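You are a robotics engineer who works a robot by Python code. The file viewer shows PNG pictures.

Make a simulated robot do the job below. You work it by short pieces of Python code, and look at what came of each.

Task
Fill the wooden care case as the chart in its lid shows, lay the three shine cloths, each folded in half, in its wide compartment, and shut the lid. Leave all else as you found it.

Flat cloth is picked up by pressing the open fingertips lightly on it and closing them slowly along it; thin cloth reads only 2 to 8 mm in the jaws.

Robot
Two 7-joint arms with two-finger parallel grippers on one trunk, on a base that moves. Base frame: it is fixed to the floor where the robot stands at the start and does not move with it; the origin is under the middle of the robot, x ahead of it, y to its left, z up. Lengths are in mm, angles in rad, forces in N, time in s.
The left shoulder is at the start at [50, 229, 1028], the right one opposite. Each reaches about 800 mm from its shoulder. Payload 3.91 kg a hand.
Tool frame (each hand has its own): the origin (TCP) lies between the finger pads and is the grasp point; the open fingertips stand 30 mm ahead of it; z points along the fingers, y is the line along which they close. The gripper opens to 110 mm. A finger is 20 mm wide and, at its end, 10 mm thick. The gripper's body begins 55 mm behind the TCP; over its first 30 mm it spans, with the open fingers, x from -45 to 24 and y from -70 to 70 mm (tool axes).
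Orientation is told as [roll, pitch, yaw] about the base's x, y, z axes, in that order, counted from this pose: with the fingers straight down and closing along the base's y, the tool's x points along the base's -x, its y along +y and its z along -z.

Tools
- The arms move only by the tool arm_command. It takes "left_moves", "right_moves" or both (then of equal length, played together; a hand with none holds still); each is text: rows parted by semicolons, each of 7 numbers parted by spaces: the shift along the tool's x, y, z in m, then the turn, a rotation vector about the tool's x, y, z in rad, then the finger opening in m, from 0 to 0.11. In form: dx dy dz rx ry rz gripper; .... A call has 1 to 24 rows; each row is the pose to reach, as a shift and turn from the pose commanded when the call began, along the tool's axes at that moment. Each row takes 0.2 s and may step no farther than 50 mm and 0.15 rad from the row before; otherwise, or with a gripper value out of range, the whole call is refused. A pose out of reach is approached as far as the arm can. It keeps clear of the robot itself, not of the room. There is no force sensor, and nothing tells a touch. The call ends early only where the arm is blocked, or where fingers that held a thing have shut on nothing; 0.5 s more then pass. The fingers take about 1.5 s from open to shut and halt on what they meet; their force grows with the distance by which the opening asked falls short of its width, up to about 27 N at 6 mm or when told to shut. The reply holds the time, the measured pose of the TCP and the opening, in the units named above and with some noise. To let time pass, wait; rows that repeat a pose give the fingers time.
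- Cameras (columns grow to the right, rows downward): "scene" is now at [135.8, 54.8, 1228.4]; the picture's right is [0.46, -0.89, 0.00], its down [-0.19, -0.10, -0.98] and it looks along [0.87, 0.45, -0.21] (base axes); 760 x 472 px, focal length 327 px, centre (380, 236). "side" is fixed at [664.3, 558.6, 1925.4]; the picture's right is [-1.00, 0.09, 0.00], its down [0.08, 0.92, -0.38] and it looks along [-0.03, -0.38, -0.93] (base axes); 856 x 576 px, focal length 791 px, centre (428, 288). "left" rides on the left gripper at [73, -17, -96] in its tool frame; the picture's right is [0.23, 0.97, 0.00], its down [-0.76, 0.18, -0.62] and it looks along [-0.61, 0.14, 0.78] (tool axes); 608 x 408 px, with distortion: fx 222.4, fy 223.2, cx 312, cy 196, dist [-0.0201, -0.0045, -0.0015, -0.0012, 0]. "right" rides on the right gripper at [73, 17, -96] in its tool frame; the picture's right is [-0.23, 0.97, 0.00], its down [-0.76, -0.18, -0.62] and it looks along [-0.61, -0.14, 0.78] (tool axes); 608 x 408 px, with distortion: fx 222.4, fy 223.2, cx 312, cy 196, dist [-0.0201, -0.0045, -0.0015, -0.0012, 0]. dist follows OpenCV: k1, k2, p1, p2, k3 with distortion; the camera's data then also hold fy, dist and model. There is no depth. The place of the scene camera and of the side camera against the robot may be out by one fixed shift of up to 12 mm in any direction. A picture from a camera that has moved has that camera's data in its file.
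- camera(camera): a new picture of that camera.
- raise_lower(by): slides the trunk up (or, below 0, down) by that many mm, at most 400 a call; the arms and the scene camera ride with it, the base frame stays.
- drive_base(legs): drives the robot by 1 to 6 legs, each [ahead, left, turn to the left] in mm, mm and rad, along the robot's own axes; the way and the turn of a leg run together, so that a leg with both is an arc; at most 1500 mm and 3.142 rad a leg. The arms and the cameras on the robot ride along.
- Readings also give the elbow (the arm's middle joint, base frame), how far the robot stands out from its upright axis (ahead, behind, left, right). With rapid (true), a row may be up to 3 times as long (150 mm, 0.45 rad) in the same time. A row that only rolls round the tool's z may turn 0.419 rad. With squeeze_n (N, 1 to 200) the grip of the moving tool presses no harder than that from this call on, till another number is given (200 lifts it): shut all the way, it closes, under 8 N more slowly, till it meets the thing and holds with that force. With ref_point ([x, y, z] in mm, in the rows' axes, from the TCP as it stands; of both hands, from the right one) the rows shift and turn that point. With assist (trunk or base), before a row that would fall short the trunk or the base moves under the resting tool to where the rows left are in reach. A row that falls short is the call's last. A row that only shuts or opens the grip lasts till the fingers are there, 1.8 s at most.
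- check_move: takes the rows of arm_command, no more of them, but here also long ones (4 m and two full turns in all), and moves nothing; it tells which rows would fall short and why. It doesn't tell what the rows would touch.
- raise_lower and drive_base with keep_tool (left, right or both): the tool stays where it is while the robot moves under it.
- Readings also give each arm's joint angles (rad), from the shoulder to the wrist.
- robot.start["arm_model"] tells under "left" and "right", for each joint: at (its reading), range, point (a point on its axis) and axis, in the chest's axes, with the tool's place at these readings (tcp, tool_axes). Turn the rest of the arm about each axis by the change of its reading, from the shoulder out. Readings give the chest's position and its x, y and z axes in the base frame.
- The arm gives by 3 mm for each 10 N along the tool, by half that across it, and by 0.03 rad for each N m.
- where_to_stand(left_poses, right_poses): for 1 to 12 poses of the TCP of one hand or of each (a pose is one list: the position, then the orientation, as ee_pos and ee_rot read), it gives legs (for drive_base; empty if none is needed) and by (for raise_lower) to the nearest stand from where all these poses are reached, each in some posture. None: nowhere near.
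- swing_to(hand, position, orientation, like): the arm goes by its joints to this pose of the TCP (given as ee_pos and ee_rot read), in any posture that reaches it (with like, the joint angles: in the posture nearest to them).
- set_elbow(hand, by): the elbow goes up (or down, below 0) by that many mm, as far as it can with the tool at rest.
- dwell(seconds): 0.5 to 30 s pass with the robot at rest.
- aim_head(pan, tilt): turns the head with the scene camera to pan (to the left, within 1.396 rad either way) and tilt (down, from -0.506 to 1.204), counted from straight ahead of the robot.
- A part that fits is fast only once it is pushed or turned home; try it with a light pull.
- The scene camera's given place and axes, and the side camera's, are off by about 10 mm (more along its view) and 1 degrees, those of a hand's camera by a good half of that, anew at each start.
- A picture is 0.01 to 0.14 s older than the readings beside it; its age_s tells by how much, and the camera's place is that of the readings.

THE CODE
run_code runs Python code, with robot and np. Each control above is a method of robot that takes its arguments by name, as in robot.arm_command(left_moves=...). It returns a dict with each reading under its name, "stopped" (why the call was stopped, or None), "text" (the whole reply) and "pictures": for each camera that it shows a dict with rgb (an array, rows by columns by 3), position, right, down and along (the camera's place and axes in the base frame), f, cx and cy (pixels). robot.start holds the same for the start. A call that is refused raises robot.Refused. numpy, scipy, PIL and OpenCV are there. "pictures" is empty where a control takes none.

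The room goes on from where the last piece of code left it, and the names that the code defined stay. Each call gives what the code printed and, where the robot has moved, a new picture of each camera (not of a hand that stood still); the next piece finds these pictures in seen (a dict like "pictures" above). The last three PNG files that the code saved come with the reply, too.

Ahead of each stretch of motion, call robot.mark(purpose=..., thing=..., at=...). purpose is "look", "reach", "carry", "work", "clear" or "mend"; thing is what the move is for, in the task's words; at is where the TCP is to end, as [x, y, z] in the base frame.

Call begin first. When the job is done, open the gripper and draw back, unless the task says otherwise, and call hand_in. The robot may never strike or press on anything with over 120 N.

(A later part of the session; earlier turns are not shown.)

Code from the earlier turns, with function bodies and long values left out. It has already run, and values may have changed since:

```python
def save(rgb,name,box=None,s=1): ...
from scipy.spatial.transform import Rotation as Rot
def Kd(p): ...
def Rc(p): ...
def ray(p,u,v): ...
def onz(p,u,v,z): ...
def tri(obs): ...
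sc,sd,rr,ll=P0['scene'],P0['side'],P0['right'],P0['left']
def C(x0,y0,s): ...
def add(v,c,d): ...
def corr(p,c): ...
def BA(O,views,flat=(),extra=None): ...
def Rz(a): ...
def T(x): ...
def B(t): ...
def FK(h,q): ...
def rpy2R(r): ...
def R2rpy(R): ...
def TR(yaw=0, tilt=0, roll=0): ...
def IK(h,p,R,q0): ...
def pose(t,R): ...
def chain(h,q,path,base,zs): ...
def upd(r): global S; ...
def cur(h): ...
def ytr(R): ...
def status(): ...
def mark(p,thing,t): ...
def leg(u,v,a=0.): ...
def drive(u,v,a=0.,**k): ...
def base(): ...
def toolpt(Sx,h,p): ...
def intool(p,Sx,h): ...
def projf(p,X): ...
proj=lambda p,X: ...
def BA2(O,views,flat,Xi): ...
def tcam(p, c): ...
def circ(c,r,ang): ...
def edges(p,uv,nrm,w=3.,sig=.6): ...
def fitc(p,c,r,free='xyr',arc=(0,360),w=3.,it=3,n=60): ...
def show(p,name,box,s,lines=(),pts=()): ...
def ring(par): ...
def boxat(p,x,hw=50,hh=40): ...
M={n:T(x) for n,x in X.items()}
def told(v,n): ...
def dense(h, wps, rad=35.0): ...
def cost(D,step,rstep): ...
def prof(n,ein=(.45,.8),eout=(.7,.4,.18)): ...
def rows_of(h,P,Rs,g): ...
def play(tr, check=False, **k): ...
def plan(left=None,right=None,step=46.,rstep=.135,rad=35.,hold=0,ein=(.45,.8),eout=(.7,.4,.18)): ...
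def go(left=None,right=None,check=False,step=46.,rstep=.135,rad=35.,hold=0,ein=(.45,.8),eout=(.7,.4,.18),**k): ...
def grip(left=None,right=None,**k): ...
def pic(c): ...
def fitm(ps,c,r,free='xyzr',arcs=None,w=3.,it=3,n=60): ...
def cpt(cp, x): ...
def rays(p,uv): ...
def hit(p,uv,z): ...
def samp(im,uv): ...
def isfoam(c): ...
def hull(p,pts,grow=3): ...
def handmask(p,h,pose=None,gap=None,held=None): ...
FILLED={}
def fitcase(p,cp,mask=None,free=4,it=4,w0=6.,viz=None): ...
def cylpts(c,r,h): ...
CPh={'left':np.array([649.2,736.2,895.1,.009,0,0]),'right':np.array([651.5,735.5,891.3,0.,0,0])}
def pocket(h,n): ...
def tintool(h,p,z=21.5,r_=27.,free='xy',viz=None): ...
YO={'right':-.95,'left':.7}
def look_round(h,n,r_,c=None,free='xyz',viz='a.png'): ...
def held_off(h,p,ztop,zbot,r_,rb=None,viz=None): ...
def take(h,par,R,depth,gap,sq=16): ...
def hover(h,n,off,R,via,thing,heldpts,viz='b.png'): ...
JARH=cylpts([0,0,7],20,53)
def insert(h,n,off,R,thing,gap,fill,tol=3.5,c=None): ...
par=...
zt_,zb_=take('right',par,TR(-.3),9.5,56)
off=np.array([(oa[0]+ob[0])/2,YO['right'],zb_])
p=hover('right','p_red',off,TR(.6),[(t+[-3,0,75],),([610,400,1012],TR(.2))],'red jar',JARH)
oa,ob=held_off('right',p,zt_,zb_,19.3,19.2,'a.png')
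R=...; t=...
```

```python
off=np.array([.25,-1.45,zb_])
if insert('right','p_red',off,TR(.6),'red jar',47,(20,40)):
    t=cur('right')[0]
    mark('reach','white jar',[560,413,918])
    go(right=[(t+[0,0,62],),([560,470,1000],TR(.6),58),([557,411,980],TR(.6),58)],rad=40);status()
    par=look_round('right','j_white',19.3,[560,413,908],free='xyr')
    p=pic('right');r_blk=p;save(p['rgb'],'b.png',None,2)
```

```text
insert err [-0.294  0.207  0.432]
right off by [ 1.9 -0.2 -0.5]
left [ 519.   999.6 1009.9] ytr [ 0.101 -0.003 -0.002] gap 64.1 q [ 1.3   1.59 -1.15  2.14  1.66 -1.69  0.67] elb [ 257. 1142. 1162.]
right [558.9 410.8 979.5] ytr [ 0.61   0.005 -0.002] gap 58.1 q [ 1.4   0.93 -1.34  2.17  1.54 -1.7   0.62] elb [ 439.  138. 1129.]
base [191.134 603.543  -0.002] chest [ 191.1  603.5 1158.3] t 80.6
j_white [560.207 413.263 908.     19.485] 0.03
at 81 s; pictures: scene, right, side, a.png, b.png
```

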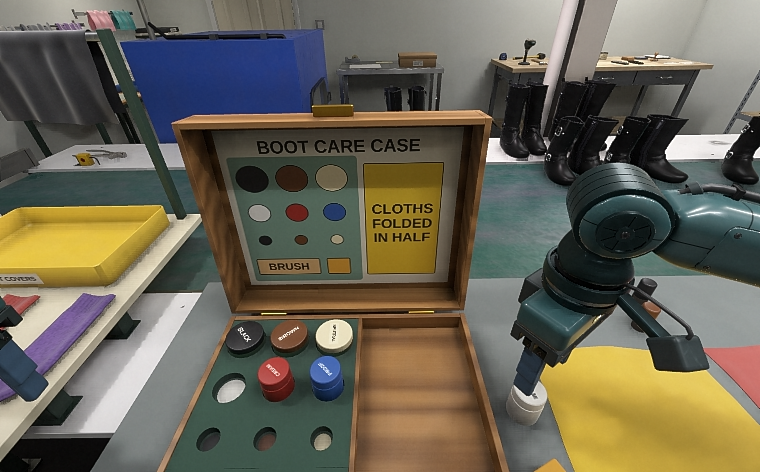

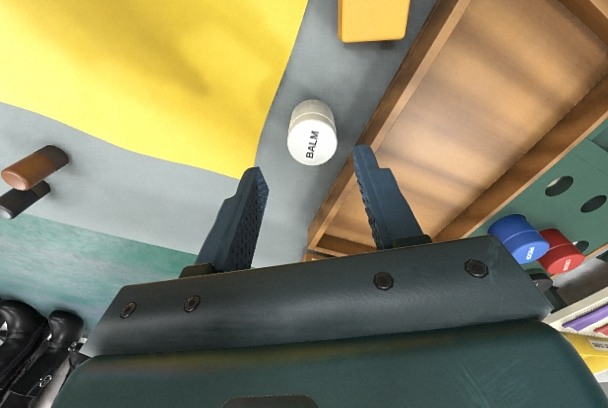

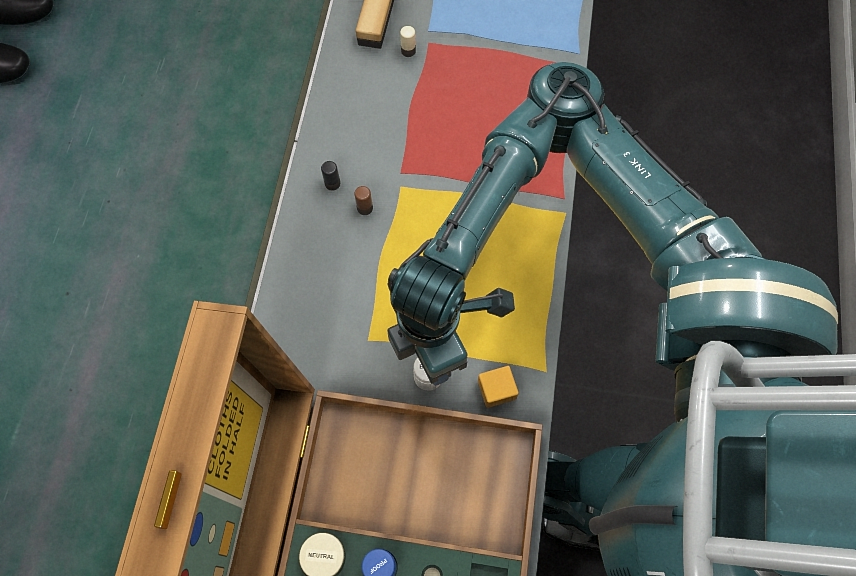

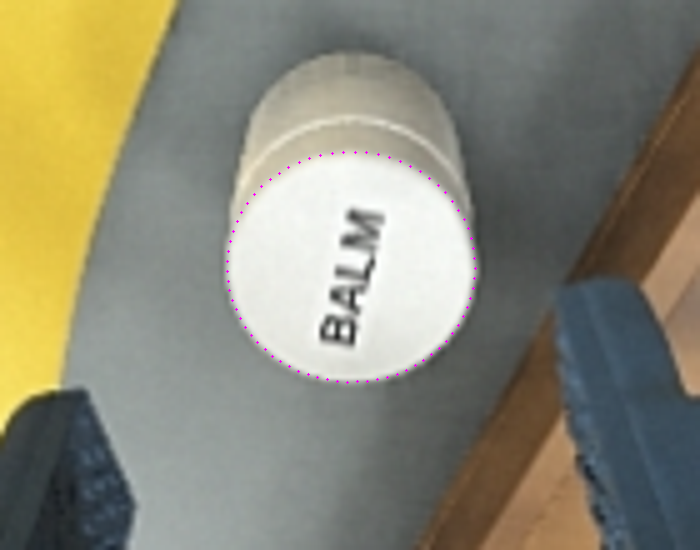

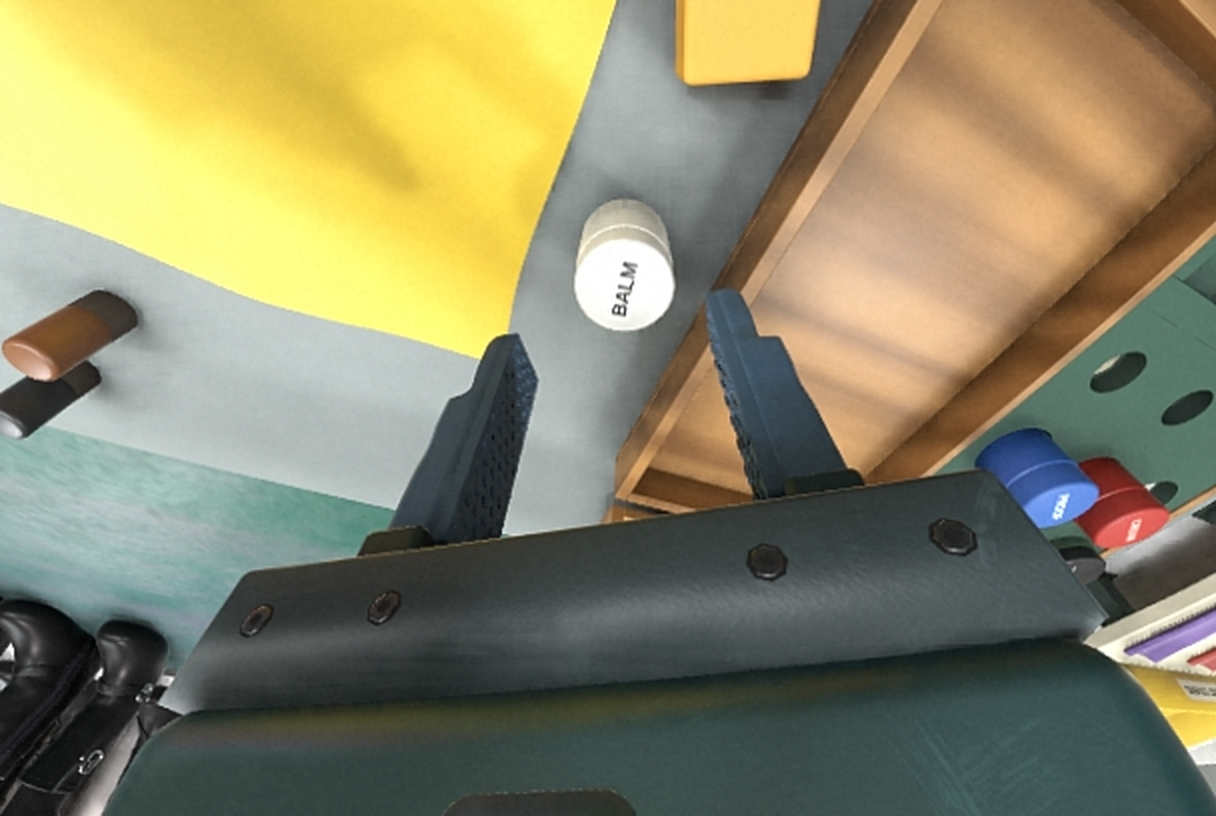

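```python
zt_,zb_=take('right',par,TR(.6),9.5,54)
p=pic('right');oa,ob=held_off('right',p,zt_,zb_,19.3,19.2)
off=np.array([(oa[0]+ob[0])/2,-1.4,zb_]);t=cur('right')[0]
p=hover('right','p_white',off,TR(.6),[(t+[0,0,90],),([570,740,1012],)],'white jar',JARH);status()
oa,ob=held_off('right',p,zt_,zb_,19.3,19.2,'a.png')
```

```text
gap 38.4
 top [-1.149 -1.501  9.493] 0.13 bottom [ 0.093 -1.607 57.997] 0.22
 case [650.824 735.563 892.032   0.      0.      0.   ] n 22 res 0.06 bias -0.00
bottom minus pocket [-0.823  0.329  8.967] [ 0.598 -0.     0.001]
left [ 519.1  999.6 1009.9] ytr [ 0.101 -0.003 -0.002] gap 64.1 q [ 1.3   1.59 -1.15  2.14  1.66 -1.69  0.67] elb [ 257. 1142. 1162.]
right [576.6 803.  959. ] ytr [ 0.598 -0.     0.001] gap 38.4 q [ 1.49 -0.38 -1.51  1.08  1.46 -1.62  0.85] elb [ 521.  508. 1137.]
base [191.134 603.543  -0.002] chest [ 191.1  603.5 1157.7] t 86.4
 top [-0.877 -1.249  9.5  ] 0.11 bottom [ 0.129 -1.855 57.998] 0.16
at 86 s; pictures: scene, right, side, b.png, a.png
```

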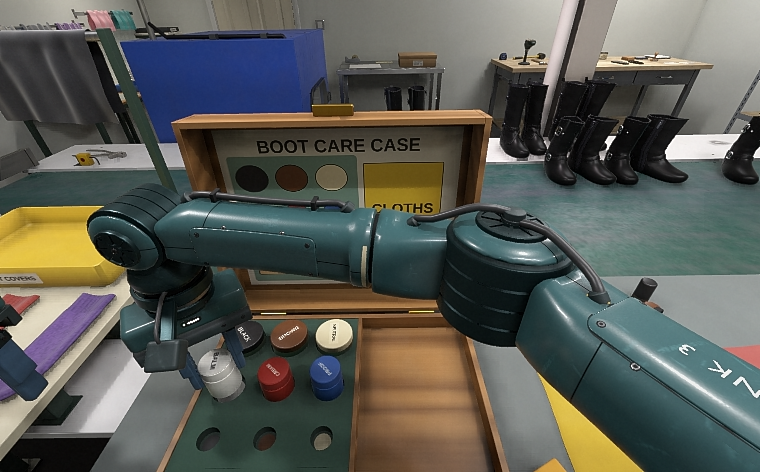

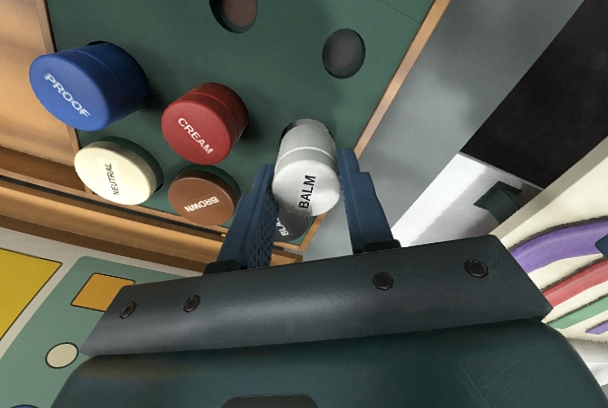

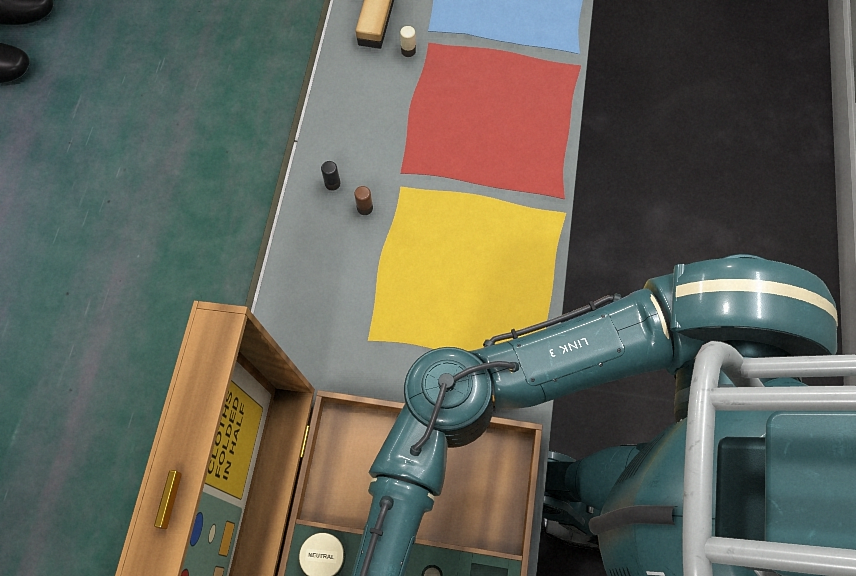

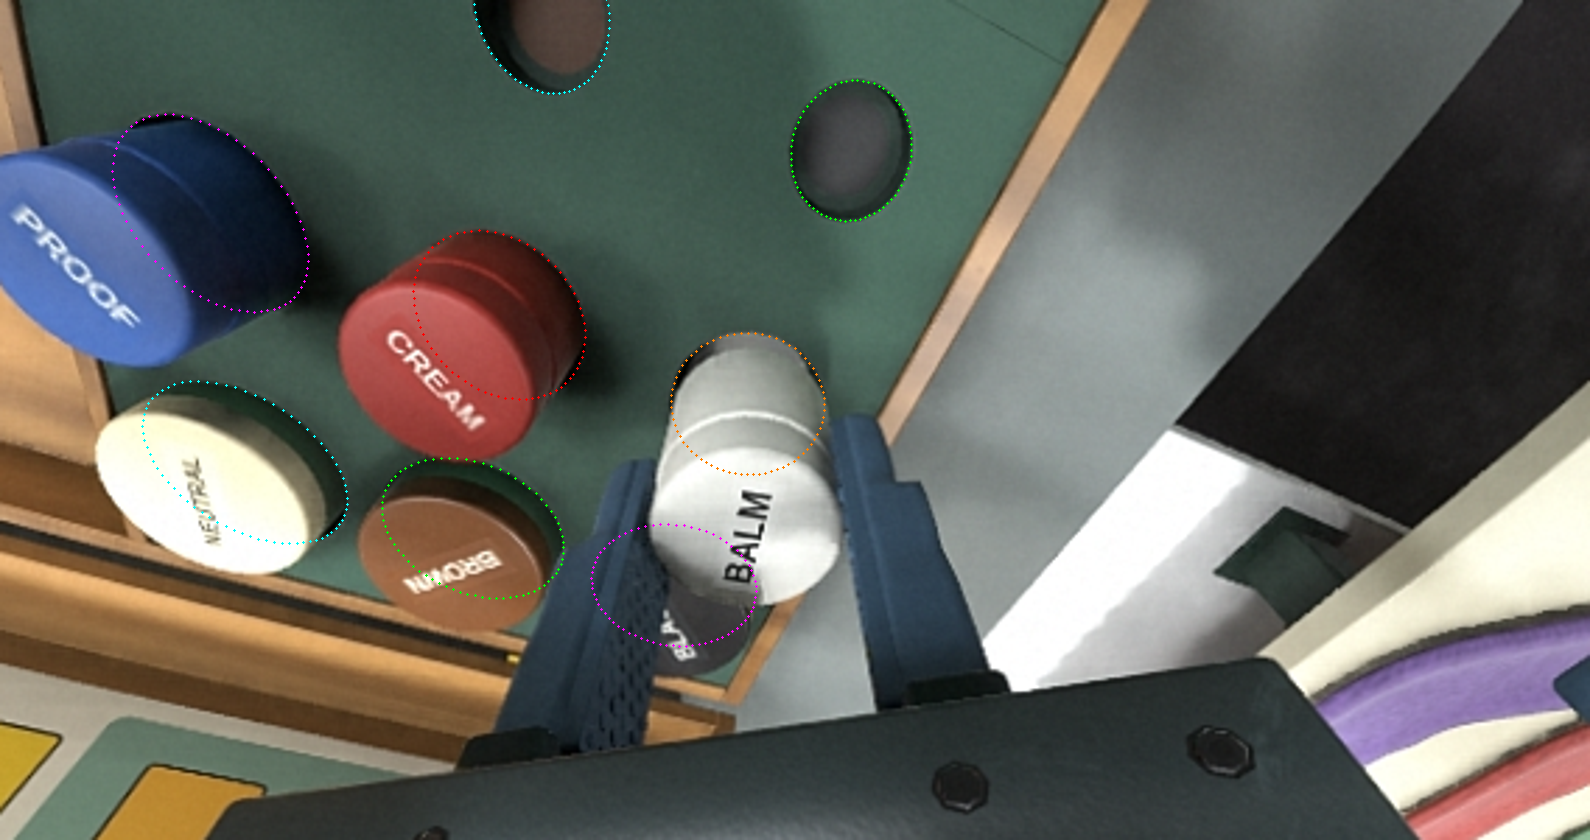

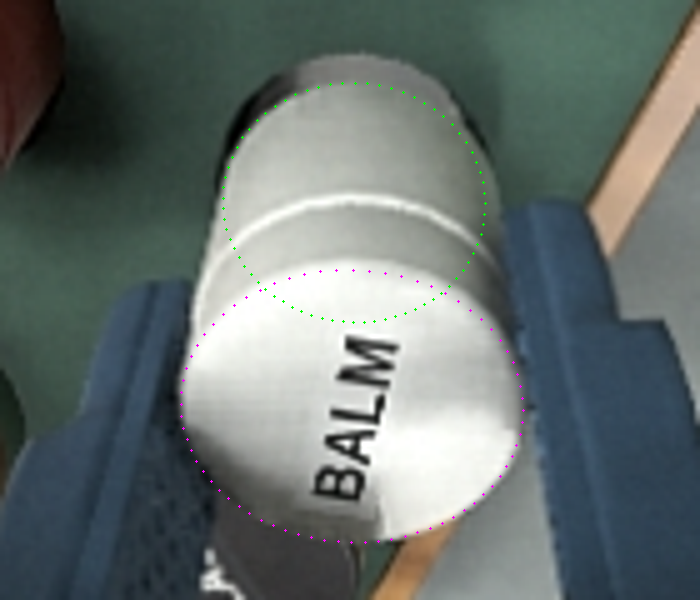

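```python
off=np.array([-.3,-1.5,zb_])
if insert('right','p_white',off,TR(.6),'white jar',47,(20,40)):
    t=cur('right')[0]
    mark('reach','black stick',[750,135,918])
    go(right=[(t+[0,0,62],),([610,400,1003],TR(.2),42),([746,135,980],TR(-.2),42)],rad=40);status()
    par=look_round('right','s_black',11.6,[750,135,907.5],free='xyr')
```

```text
insert err [-0.437  0.2    0.168]
left [ 519.   999.6 1009.9] ytr [ 0.101 -0.003 -0.002] gap 64.1 q [ 1.3   1.59 -1.15  2.14  1.66 -1.69  0.67] elb [ 257. 1142. 1162.]
right [745.  135.2 980.7] ytr [-0.196  0.002  0.   ] gap 41.3 q [ 1.49  0.91 -1.35  0.97  1.44 -1.66  0.24] elb [ 446.  141. 1145.]
base [191.134 603.543  -0.002] chest [ 191.1  603.5 1157.8] t 92.4
s_black [748.107 134.875 907.5    11.741] 0.04
at 92 s; pictures: scene, right, side, a.png
```

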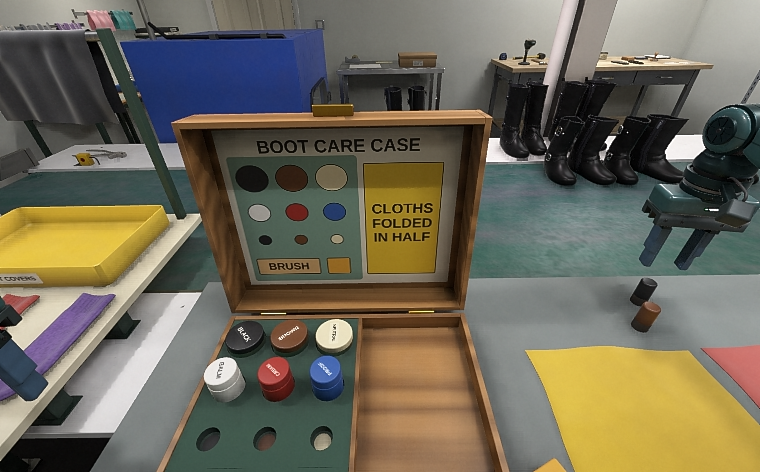

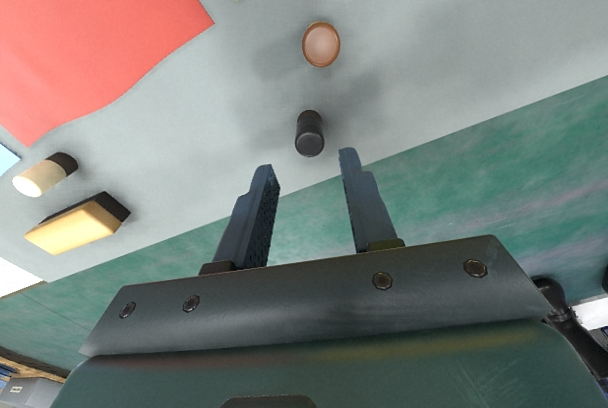

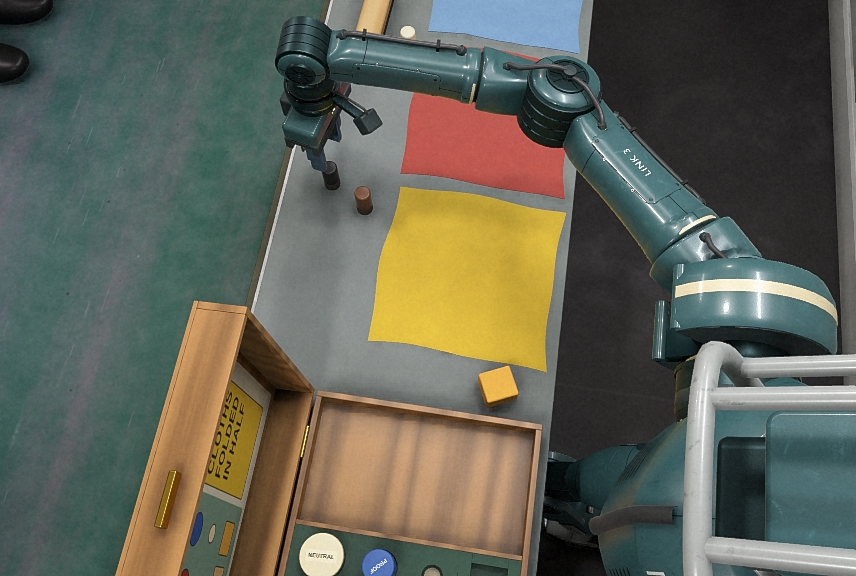

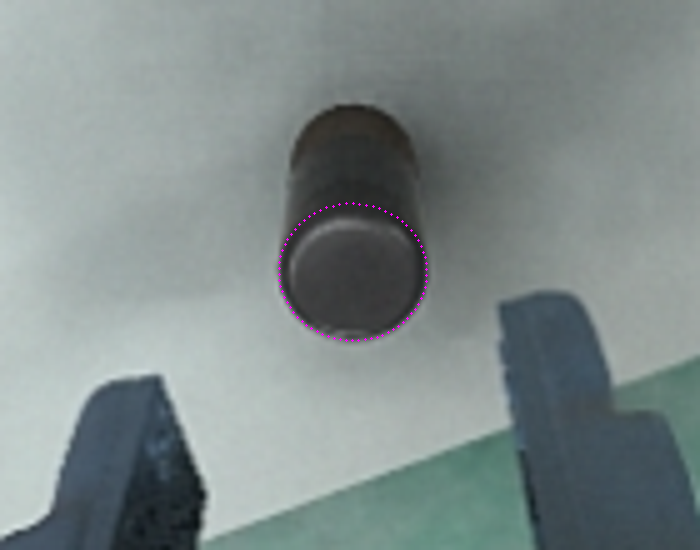

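```python
print(look_round('right','s_brown',11.6,[692,169,907.5],free='xyr',viz=None))
zt_,zb_=take('right',par,TR(-.2),9.5,40,sq=14)
p=pic('right');oa,ob=held_off('right',p,zt_,zb_,11.6,11.4,'c.png')
off=np.array([(oa[0]+ob[0])/2,-1.4,zb_]);t=cur('right')[0];STH=cylpts([0,0,7],12.5,53)
p=hover('right','p_sblack',off,TR(.8),[(t+[0,0,78],),([600,420,1008],TR(.3))],'black stick',STH);status()
oa,ob=held_off('right',p,zt_,zb_,11.6,11.4,'a.png')
```

```text
s_brown [691.762 168.803 907.5    11.822] 0.07
[691.762 168.803 907.5    11.822]
gap 22.8
 top [-0.168 -0.135  9.099] 0.13 bottom [ 0.455 -0.255 57.1  ] 0.16
right off by [0.2 0.4 2.8]
 case [650.987 735.481 892.108  -0.002   0.      0.   ] n 63 res 0.07 bias -0.17
bottom minus pocket [-0.145  0.222 11.692] [ 0.799 -0.     0.   ]
left [ 519.   999.6 1010. ] ytr [ 0.101 -0.003 -0.002] gap 64.1 q [ 1.3   1.59 -1.15  2.14  1.66 -1.69  0.67] elb [ 257. 1142. 1162.]
right [513.7 803.4 960.9] ytr [ 0.799 -0.     0.   ] gap 22.8 q [ 1.5  -0.36 -1.53  1.31  1.49 -1.62  0.87] elb [ 523.  503. 1138.]
base [191.037 603.518  -0.002] chest [ 191.   603.5 1157.9] t 99.5
 top [ 0.695 -1.241  9.1  ] 0.09 bottom [ 1.127 -1.431 57.1  ] 0.21
at 100 s; pictures: scene, right, side, c.png, b.png, a.png
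```

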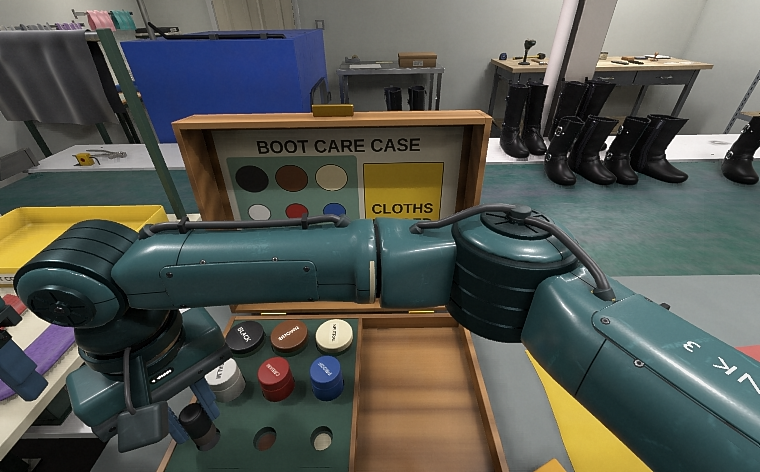

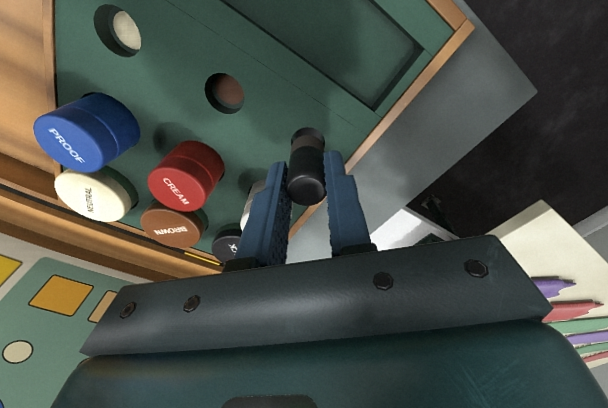

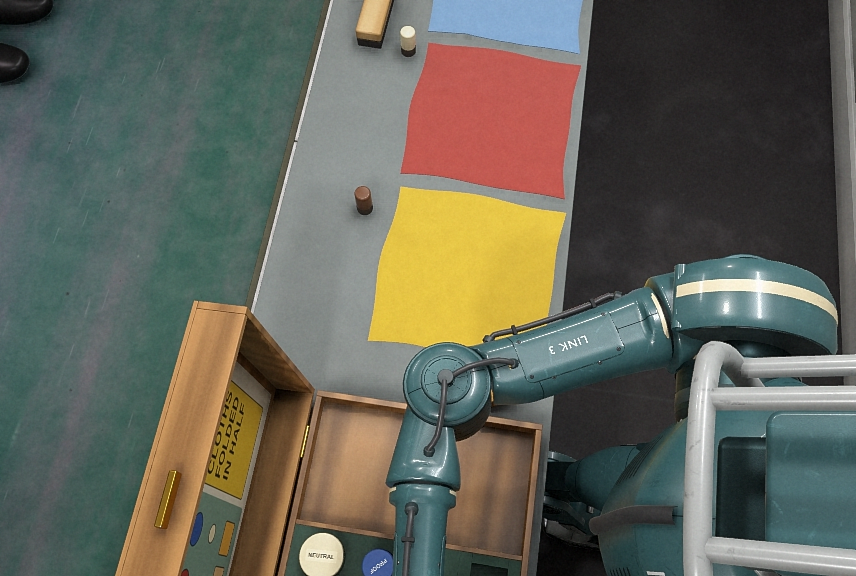

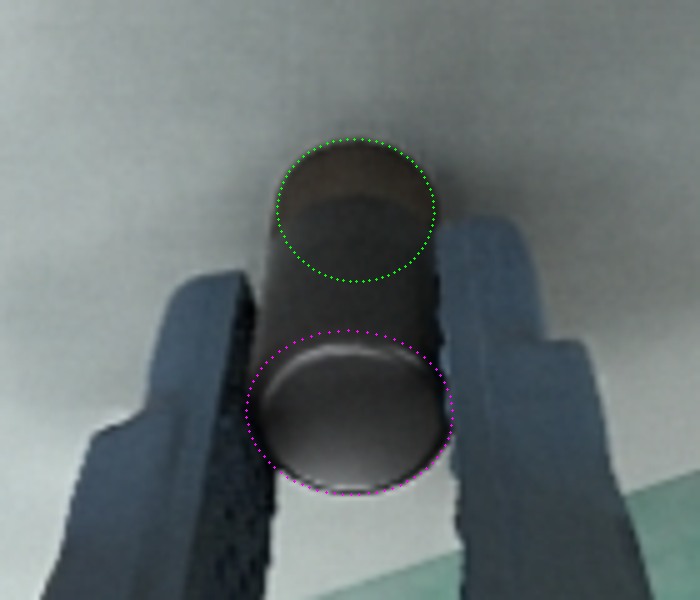

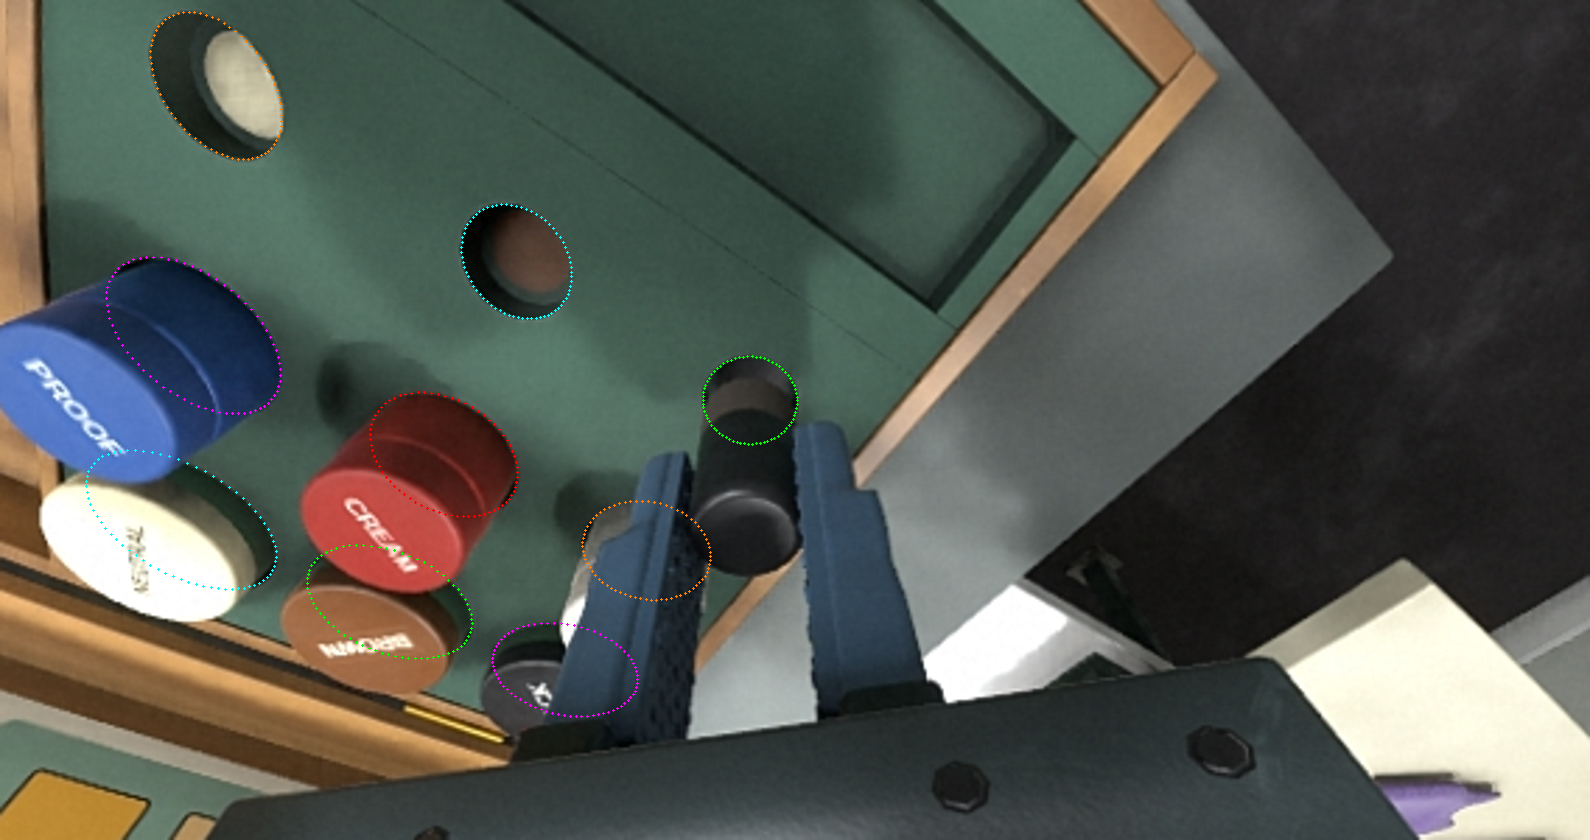

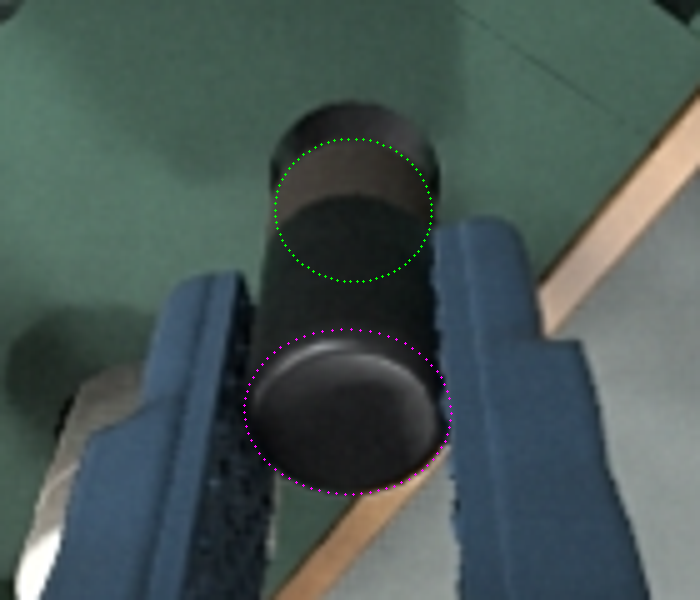

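```python
def tocase(cp,x): return (np.array(x)-cp[:3])@Rot.from_rotvec([cp[4],cp[5],cp[3]]).as_matrix()
cp=CPh['right'];print(tocase(cp,hit(p,[[373.9,111.1],[424.3,48.6],[221,0.],[377,0]],cp[2])),tocase(cp,hit(p,[[475,26.8],[454.5,31.5]],cp[2]+2.5)))
r_sb=p;cp_sb=cp.copy()
off=np.array([.95,-1.35,zb_])
if insert('right','p_sblack',off,TR(.8),'black stick',32,(12.5,40)):
    t=cur('right')[0]
    mark('reach','brown stick',[692,169,918])
    go(right=[(t+[0,0,62],),([590,420,1003],TR(.3),42),([689,168,980],TR(0),42)],rad=40);status()
    par=look_round('right','s_brown',11.6,[691.8,168.8,907.5],free='xyr')
```

```text
[[-182.633   92.14     0.   ]
 [-227.38    92.358    0.   ]
 [-182.546  -18.479    0.   ]
 [-228.411   52.975    0.   ]] [[-250.625  107.323    2.5  ]
 [-242.483   99.339    2.5  ]]
insert err [ 0.373 -0.234 -0.008]
right off by [ 1.2  0.2 -2.5]
left [ 519.   999.6 1009.9] ytr [ 0.101 -0.003 -0.002] gap 64.1 q [ 1.3   1.59 -1.15  2.14  1.66 -1.7   0.67] elb [ 258. 1143. 1161.]
right [690.2 168.2 977.5] ytr [-0.    -0.006  0.005] gap 41.8 q [ 1.46  1.1  -1.37  1.38  1.51 -1.66  0.27] elb [ 398.  107. 1142.]
base [191.063 603.421  -0.002] chest [ 191.1  603.4 1156.4] t 105.5
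s_brown [692.447 168.616 907.5    11.915] 0.03
at 105 s; pictures: scene, right, side, a.png
```

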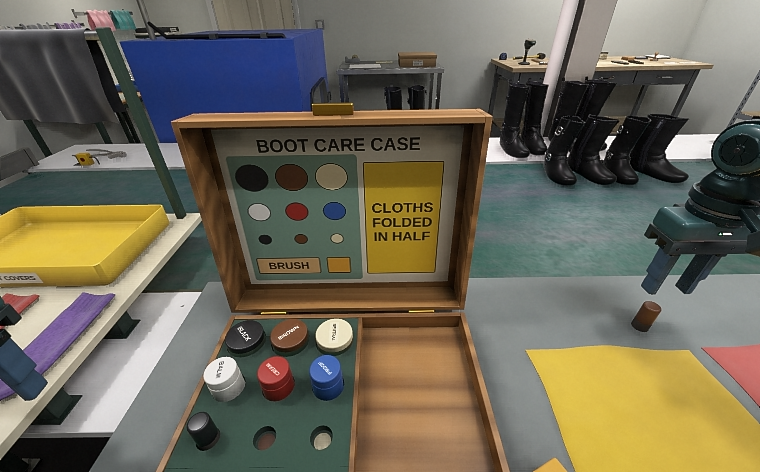

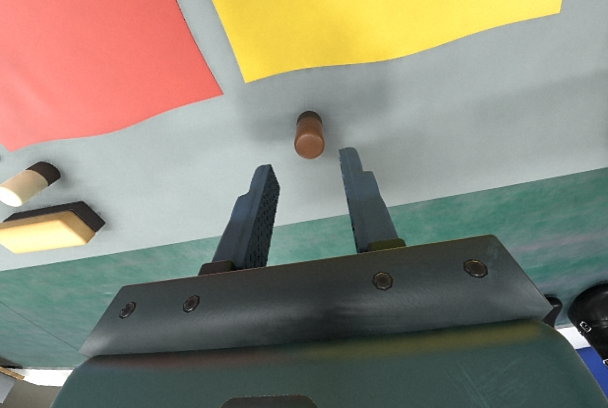

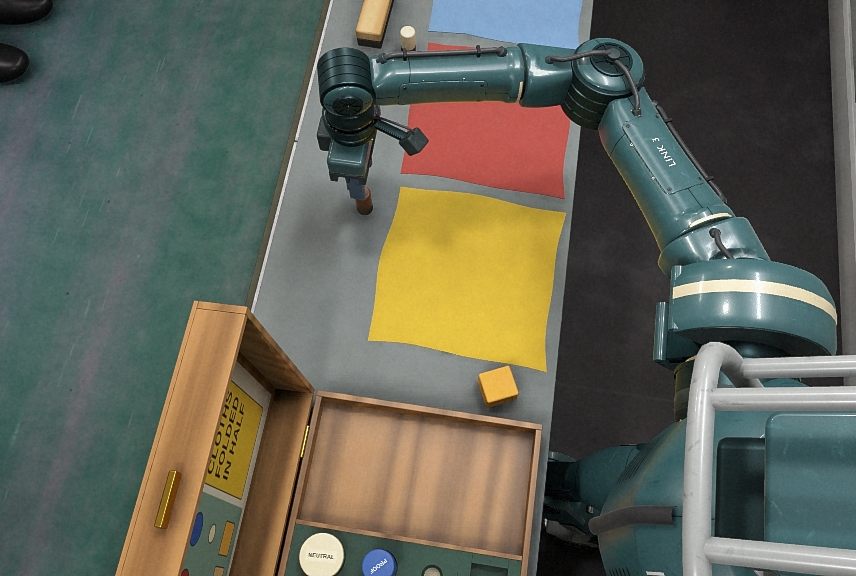

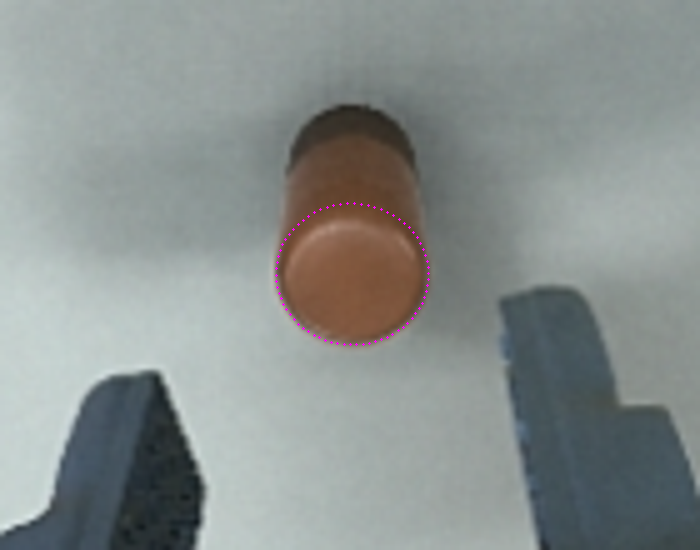

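```python
zt_,zb_=take('right',par,TR(0),9.5,40,sq=14)
p=pic('right');oa,ob=held_off('right',p,zt_,zb_,11.6,11.4)
off=np.array([(oa[0]+ob[0])/2+.6,-1.4,zb_]);t=cur('right')[0]
p=hover('right','p_sbrown',off,TR(.6),[(t+[0,0,78],),([560,450,1005],TR(.3))],'brown stick',STH);status()
oa,ob=held_off('right',p,zt_,zb_,11.6,11.4,'a.png')
```

```text
gap 22.8
 top [-0.669 -0.368  9.5  ] 0.09 bottom [ 0.254 -0.387 57.501] 0.15
right off by [-1.  -0.5  1.9]
 case [650.417 736.417 893.572  -0.002   0.      0.   ] n 28 res 0.09 bias -0.02
bottom minus pocket [-0.68  -1.398  9.424] [ 0.604 -0.002  0.004]
left [ 519.1  999.6 1010. ] ytr [ 0.101 -0.003 -0.002] gap 64.1 q [ 1.3   1.59 -1.16  2.14  1.66 -1.69  0.67] elb [ 257. 1142. 1163.]
right [513.1 736.6 960.5] ytr [ 0.604 -0.002  0.004] gap 22.8 q [ 1.49 -0.14 -1.52  1.6   1.49 -1.63  1.13] elb [ 543.  437. 1134.]
base [191.088 603.324  -0.002] chest [ 191.1  603.3 1158.4] t 112.2
 top [-0.072 -0.987  9.5  ] 0.28 bottom [ 0.737 -1.367 57.496] 0.11
at 112 s; pictures: scene, right, side, b.png, a.png
```

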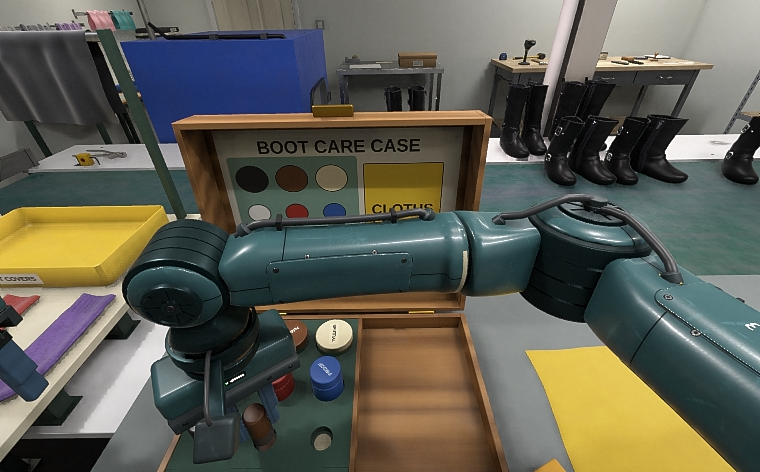

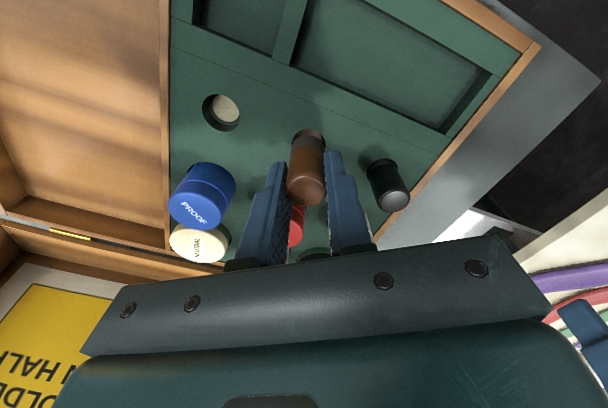

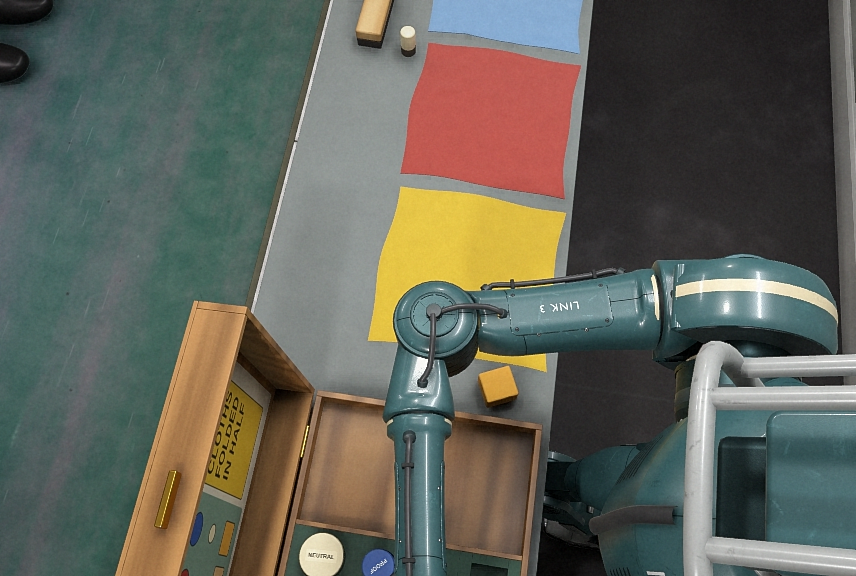

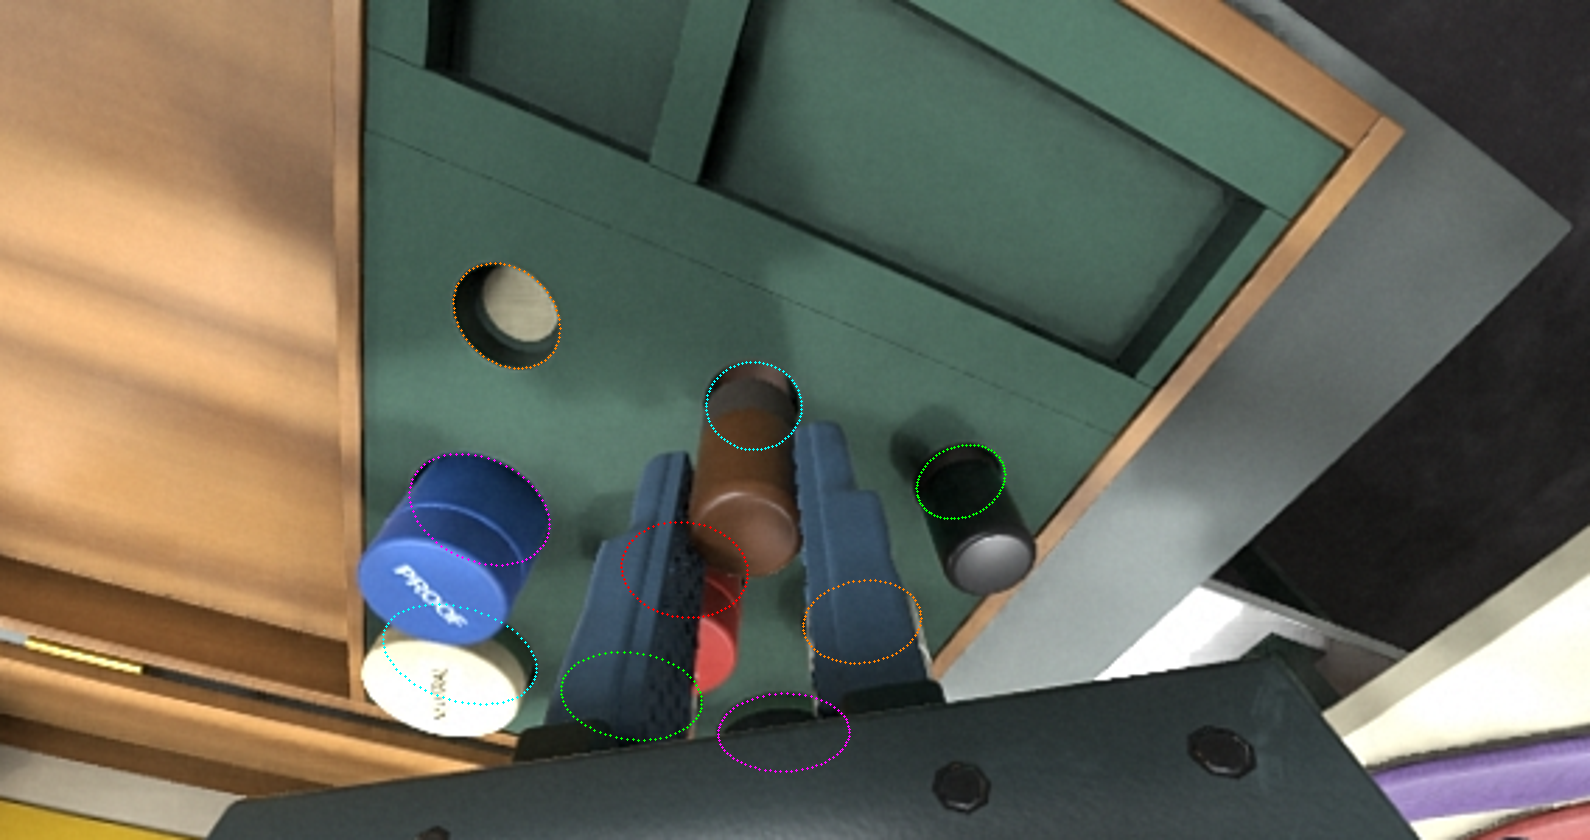

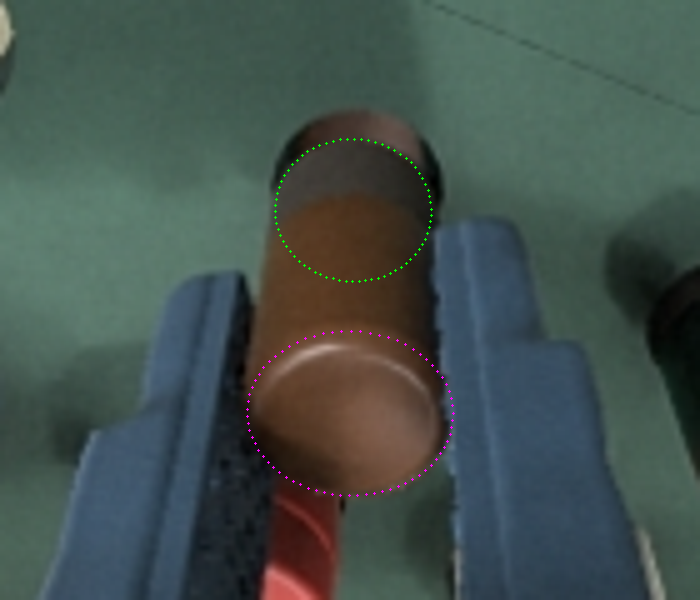

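```python
cp=np.array([650.9,735.6,892.1,-.001,0,0]);cp=fitcase(p,cp,handmask(p,'right',held=STH),free=2,w0=3);CPh['right']=cp
c28=C(40,0,2.8)
print(tocase(cp,hit(p,[c28(*a) for a in[(425,67),(648,163),(686,0),(697,184),(752,0),(1136,377),(1267,207),(908,0)]],cp[2])))
print(tocase(cp,hit(p,[c28(*a) for a in[(1405,130),(1348,151),(360,300),(336,300),(349,695)]],cp[2]+2.5)))
print('floor',tocase(cp,hit(p,[c28(*a) for a in[(1116,357),(1238,194)]],cp[2]-12)))
off=np.array([.5,-1.3,zb_]);t,R=cur('right');print(t+R@off-pocket('right','p_sbrown'))
# the block, from the side camera
save(sd['rgb'],'c.png',(465,355,535,420),14)
K=np.array([M[k] for k in('k1','k2','k3','k4')]);print(K,K.mean(0))
if insert('right','p_sbrown',off,TR(.6),'brown stick',32,(12.5,40)):
    t=cur('right')[0]
    W=[(t+[0,0,62],),([490,470,995],TR(.45),66),([478,418,965],TR(.45),66)]
    go(right=W+[([465,418,905],)],check=True)
```

```text
case [650.988 736.231 892.1    -0.001   0.      0.   ] n 28 res 0.08 bias -0.16
[[-182.433  -89.103    0.   ]
 [-182.22   -41.98     0.   ]
 [-211.559  -42.378    0.   ]
 [-182.264  -30.712    0.   ]
 [-216.223  -30.481    0.   ]
 [-182.77    93.259    0.   ]
 [-227.257   92.793    0.   ]
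 [-227.449   -2.393    0.   ]]
[[-250.591  107.377    2.5  ]
 [-242.483   98.895    2.5  ]
 [-129.014 -100.348    2.5  ]
 [-126.877 -105.958    2.5  ]
 [  38.199 -106.58     2.5  ]]
floor [[-183.339   92.642  -12.   ]
 [-227.913   92.623  -12.   ]]
[-1.396 -0.991 10.896]
[[493.403 409.895 892.156]
 [453.615 390.647 892.001]
 [436.417 428.608 892.002]
 [475.691 446.829 891.758]] [464.782 418.995 891.979]
insert err [ 0.192 -0.031 -0.1  ]
every row is in reach
at 114 s; pictures: scene, right, side, c.png
```

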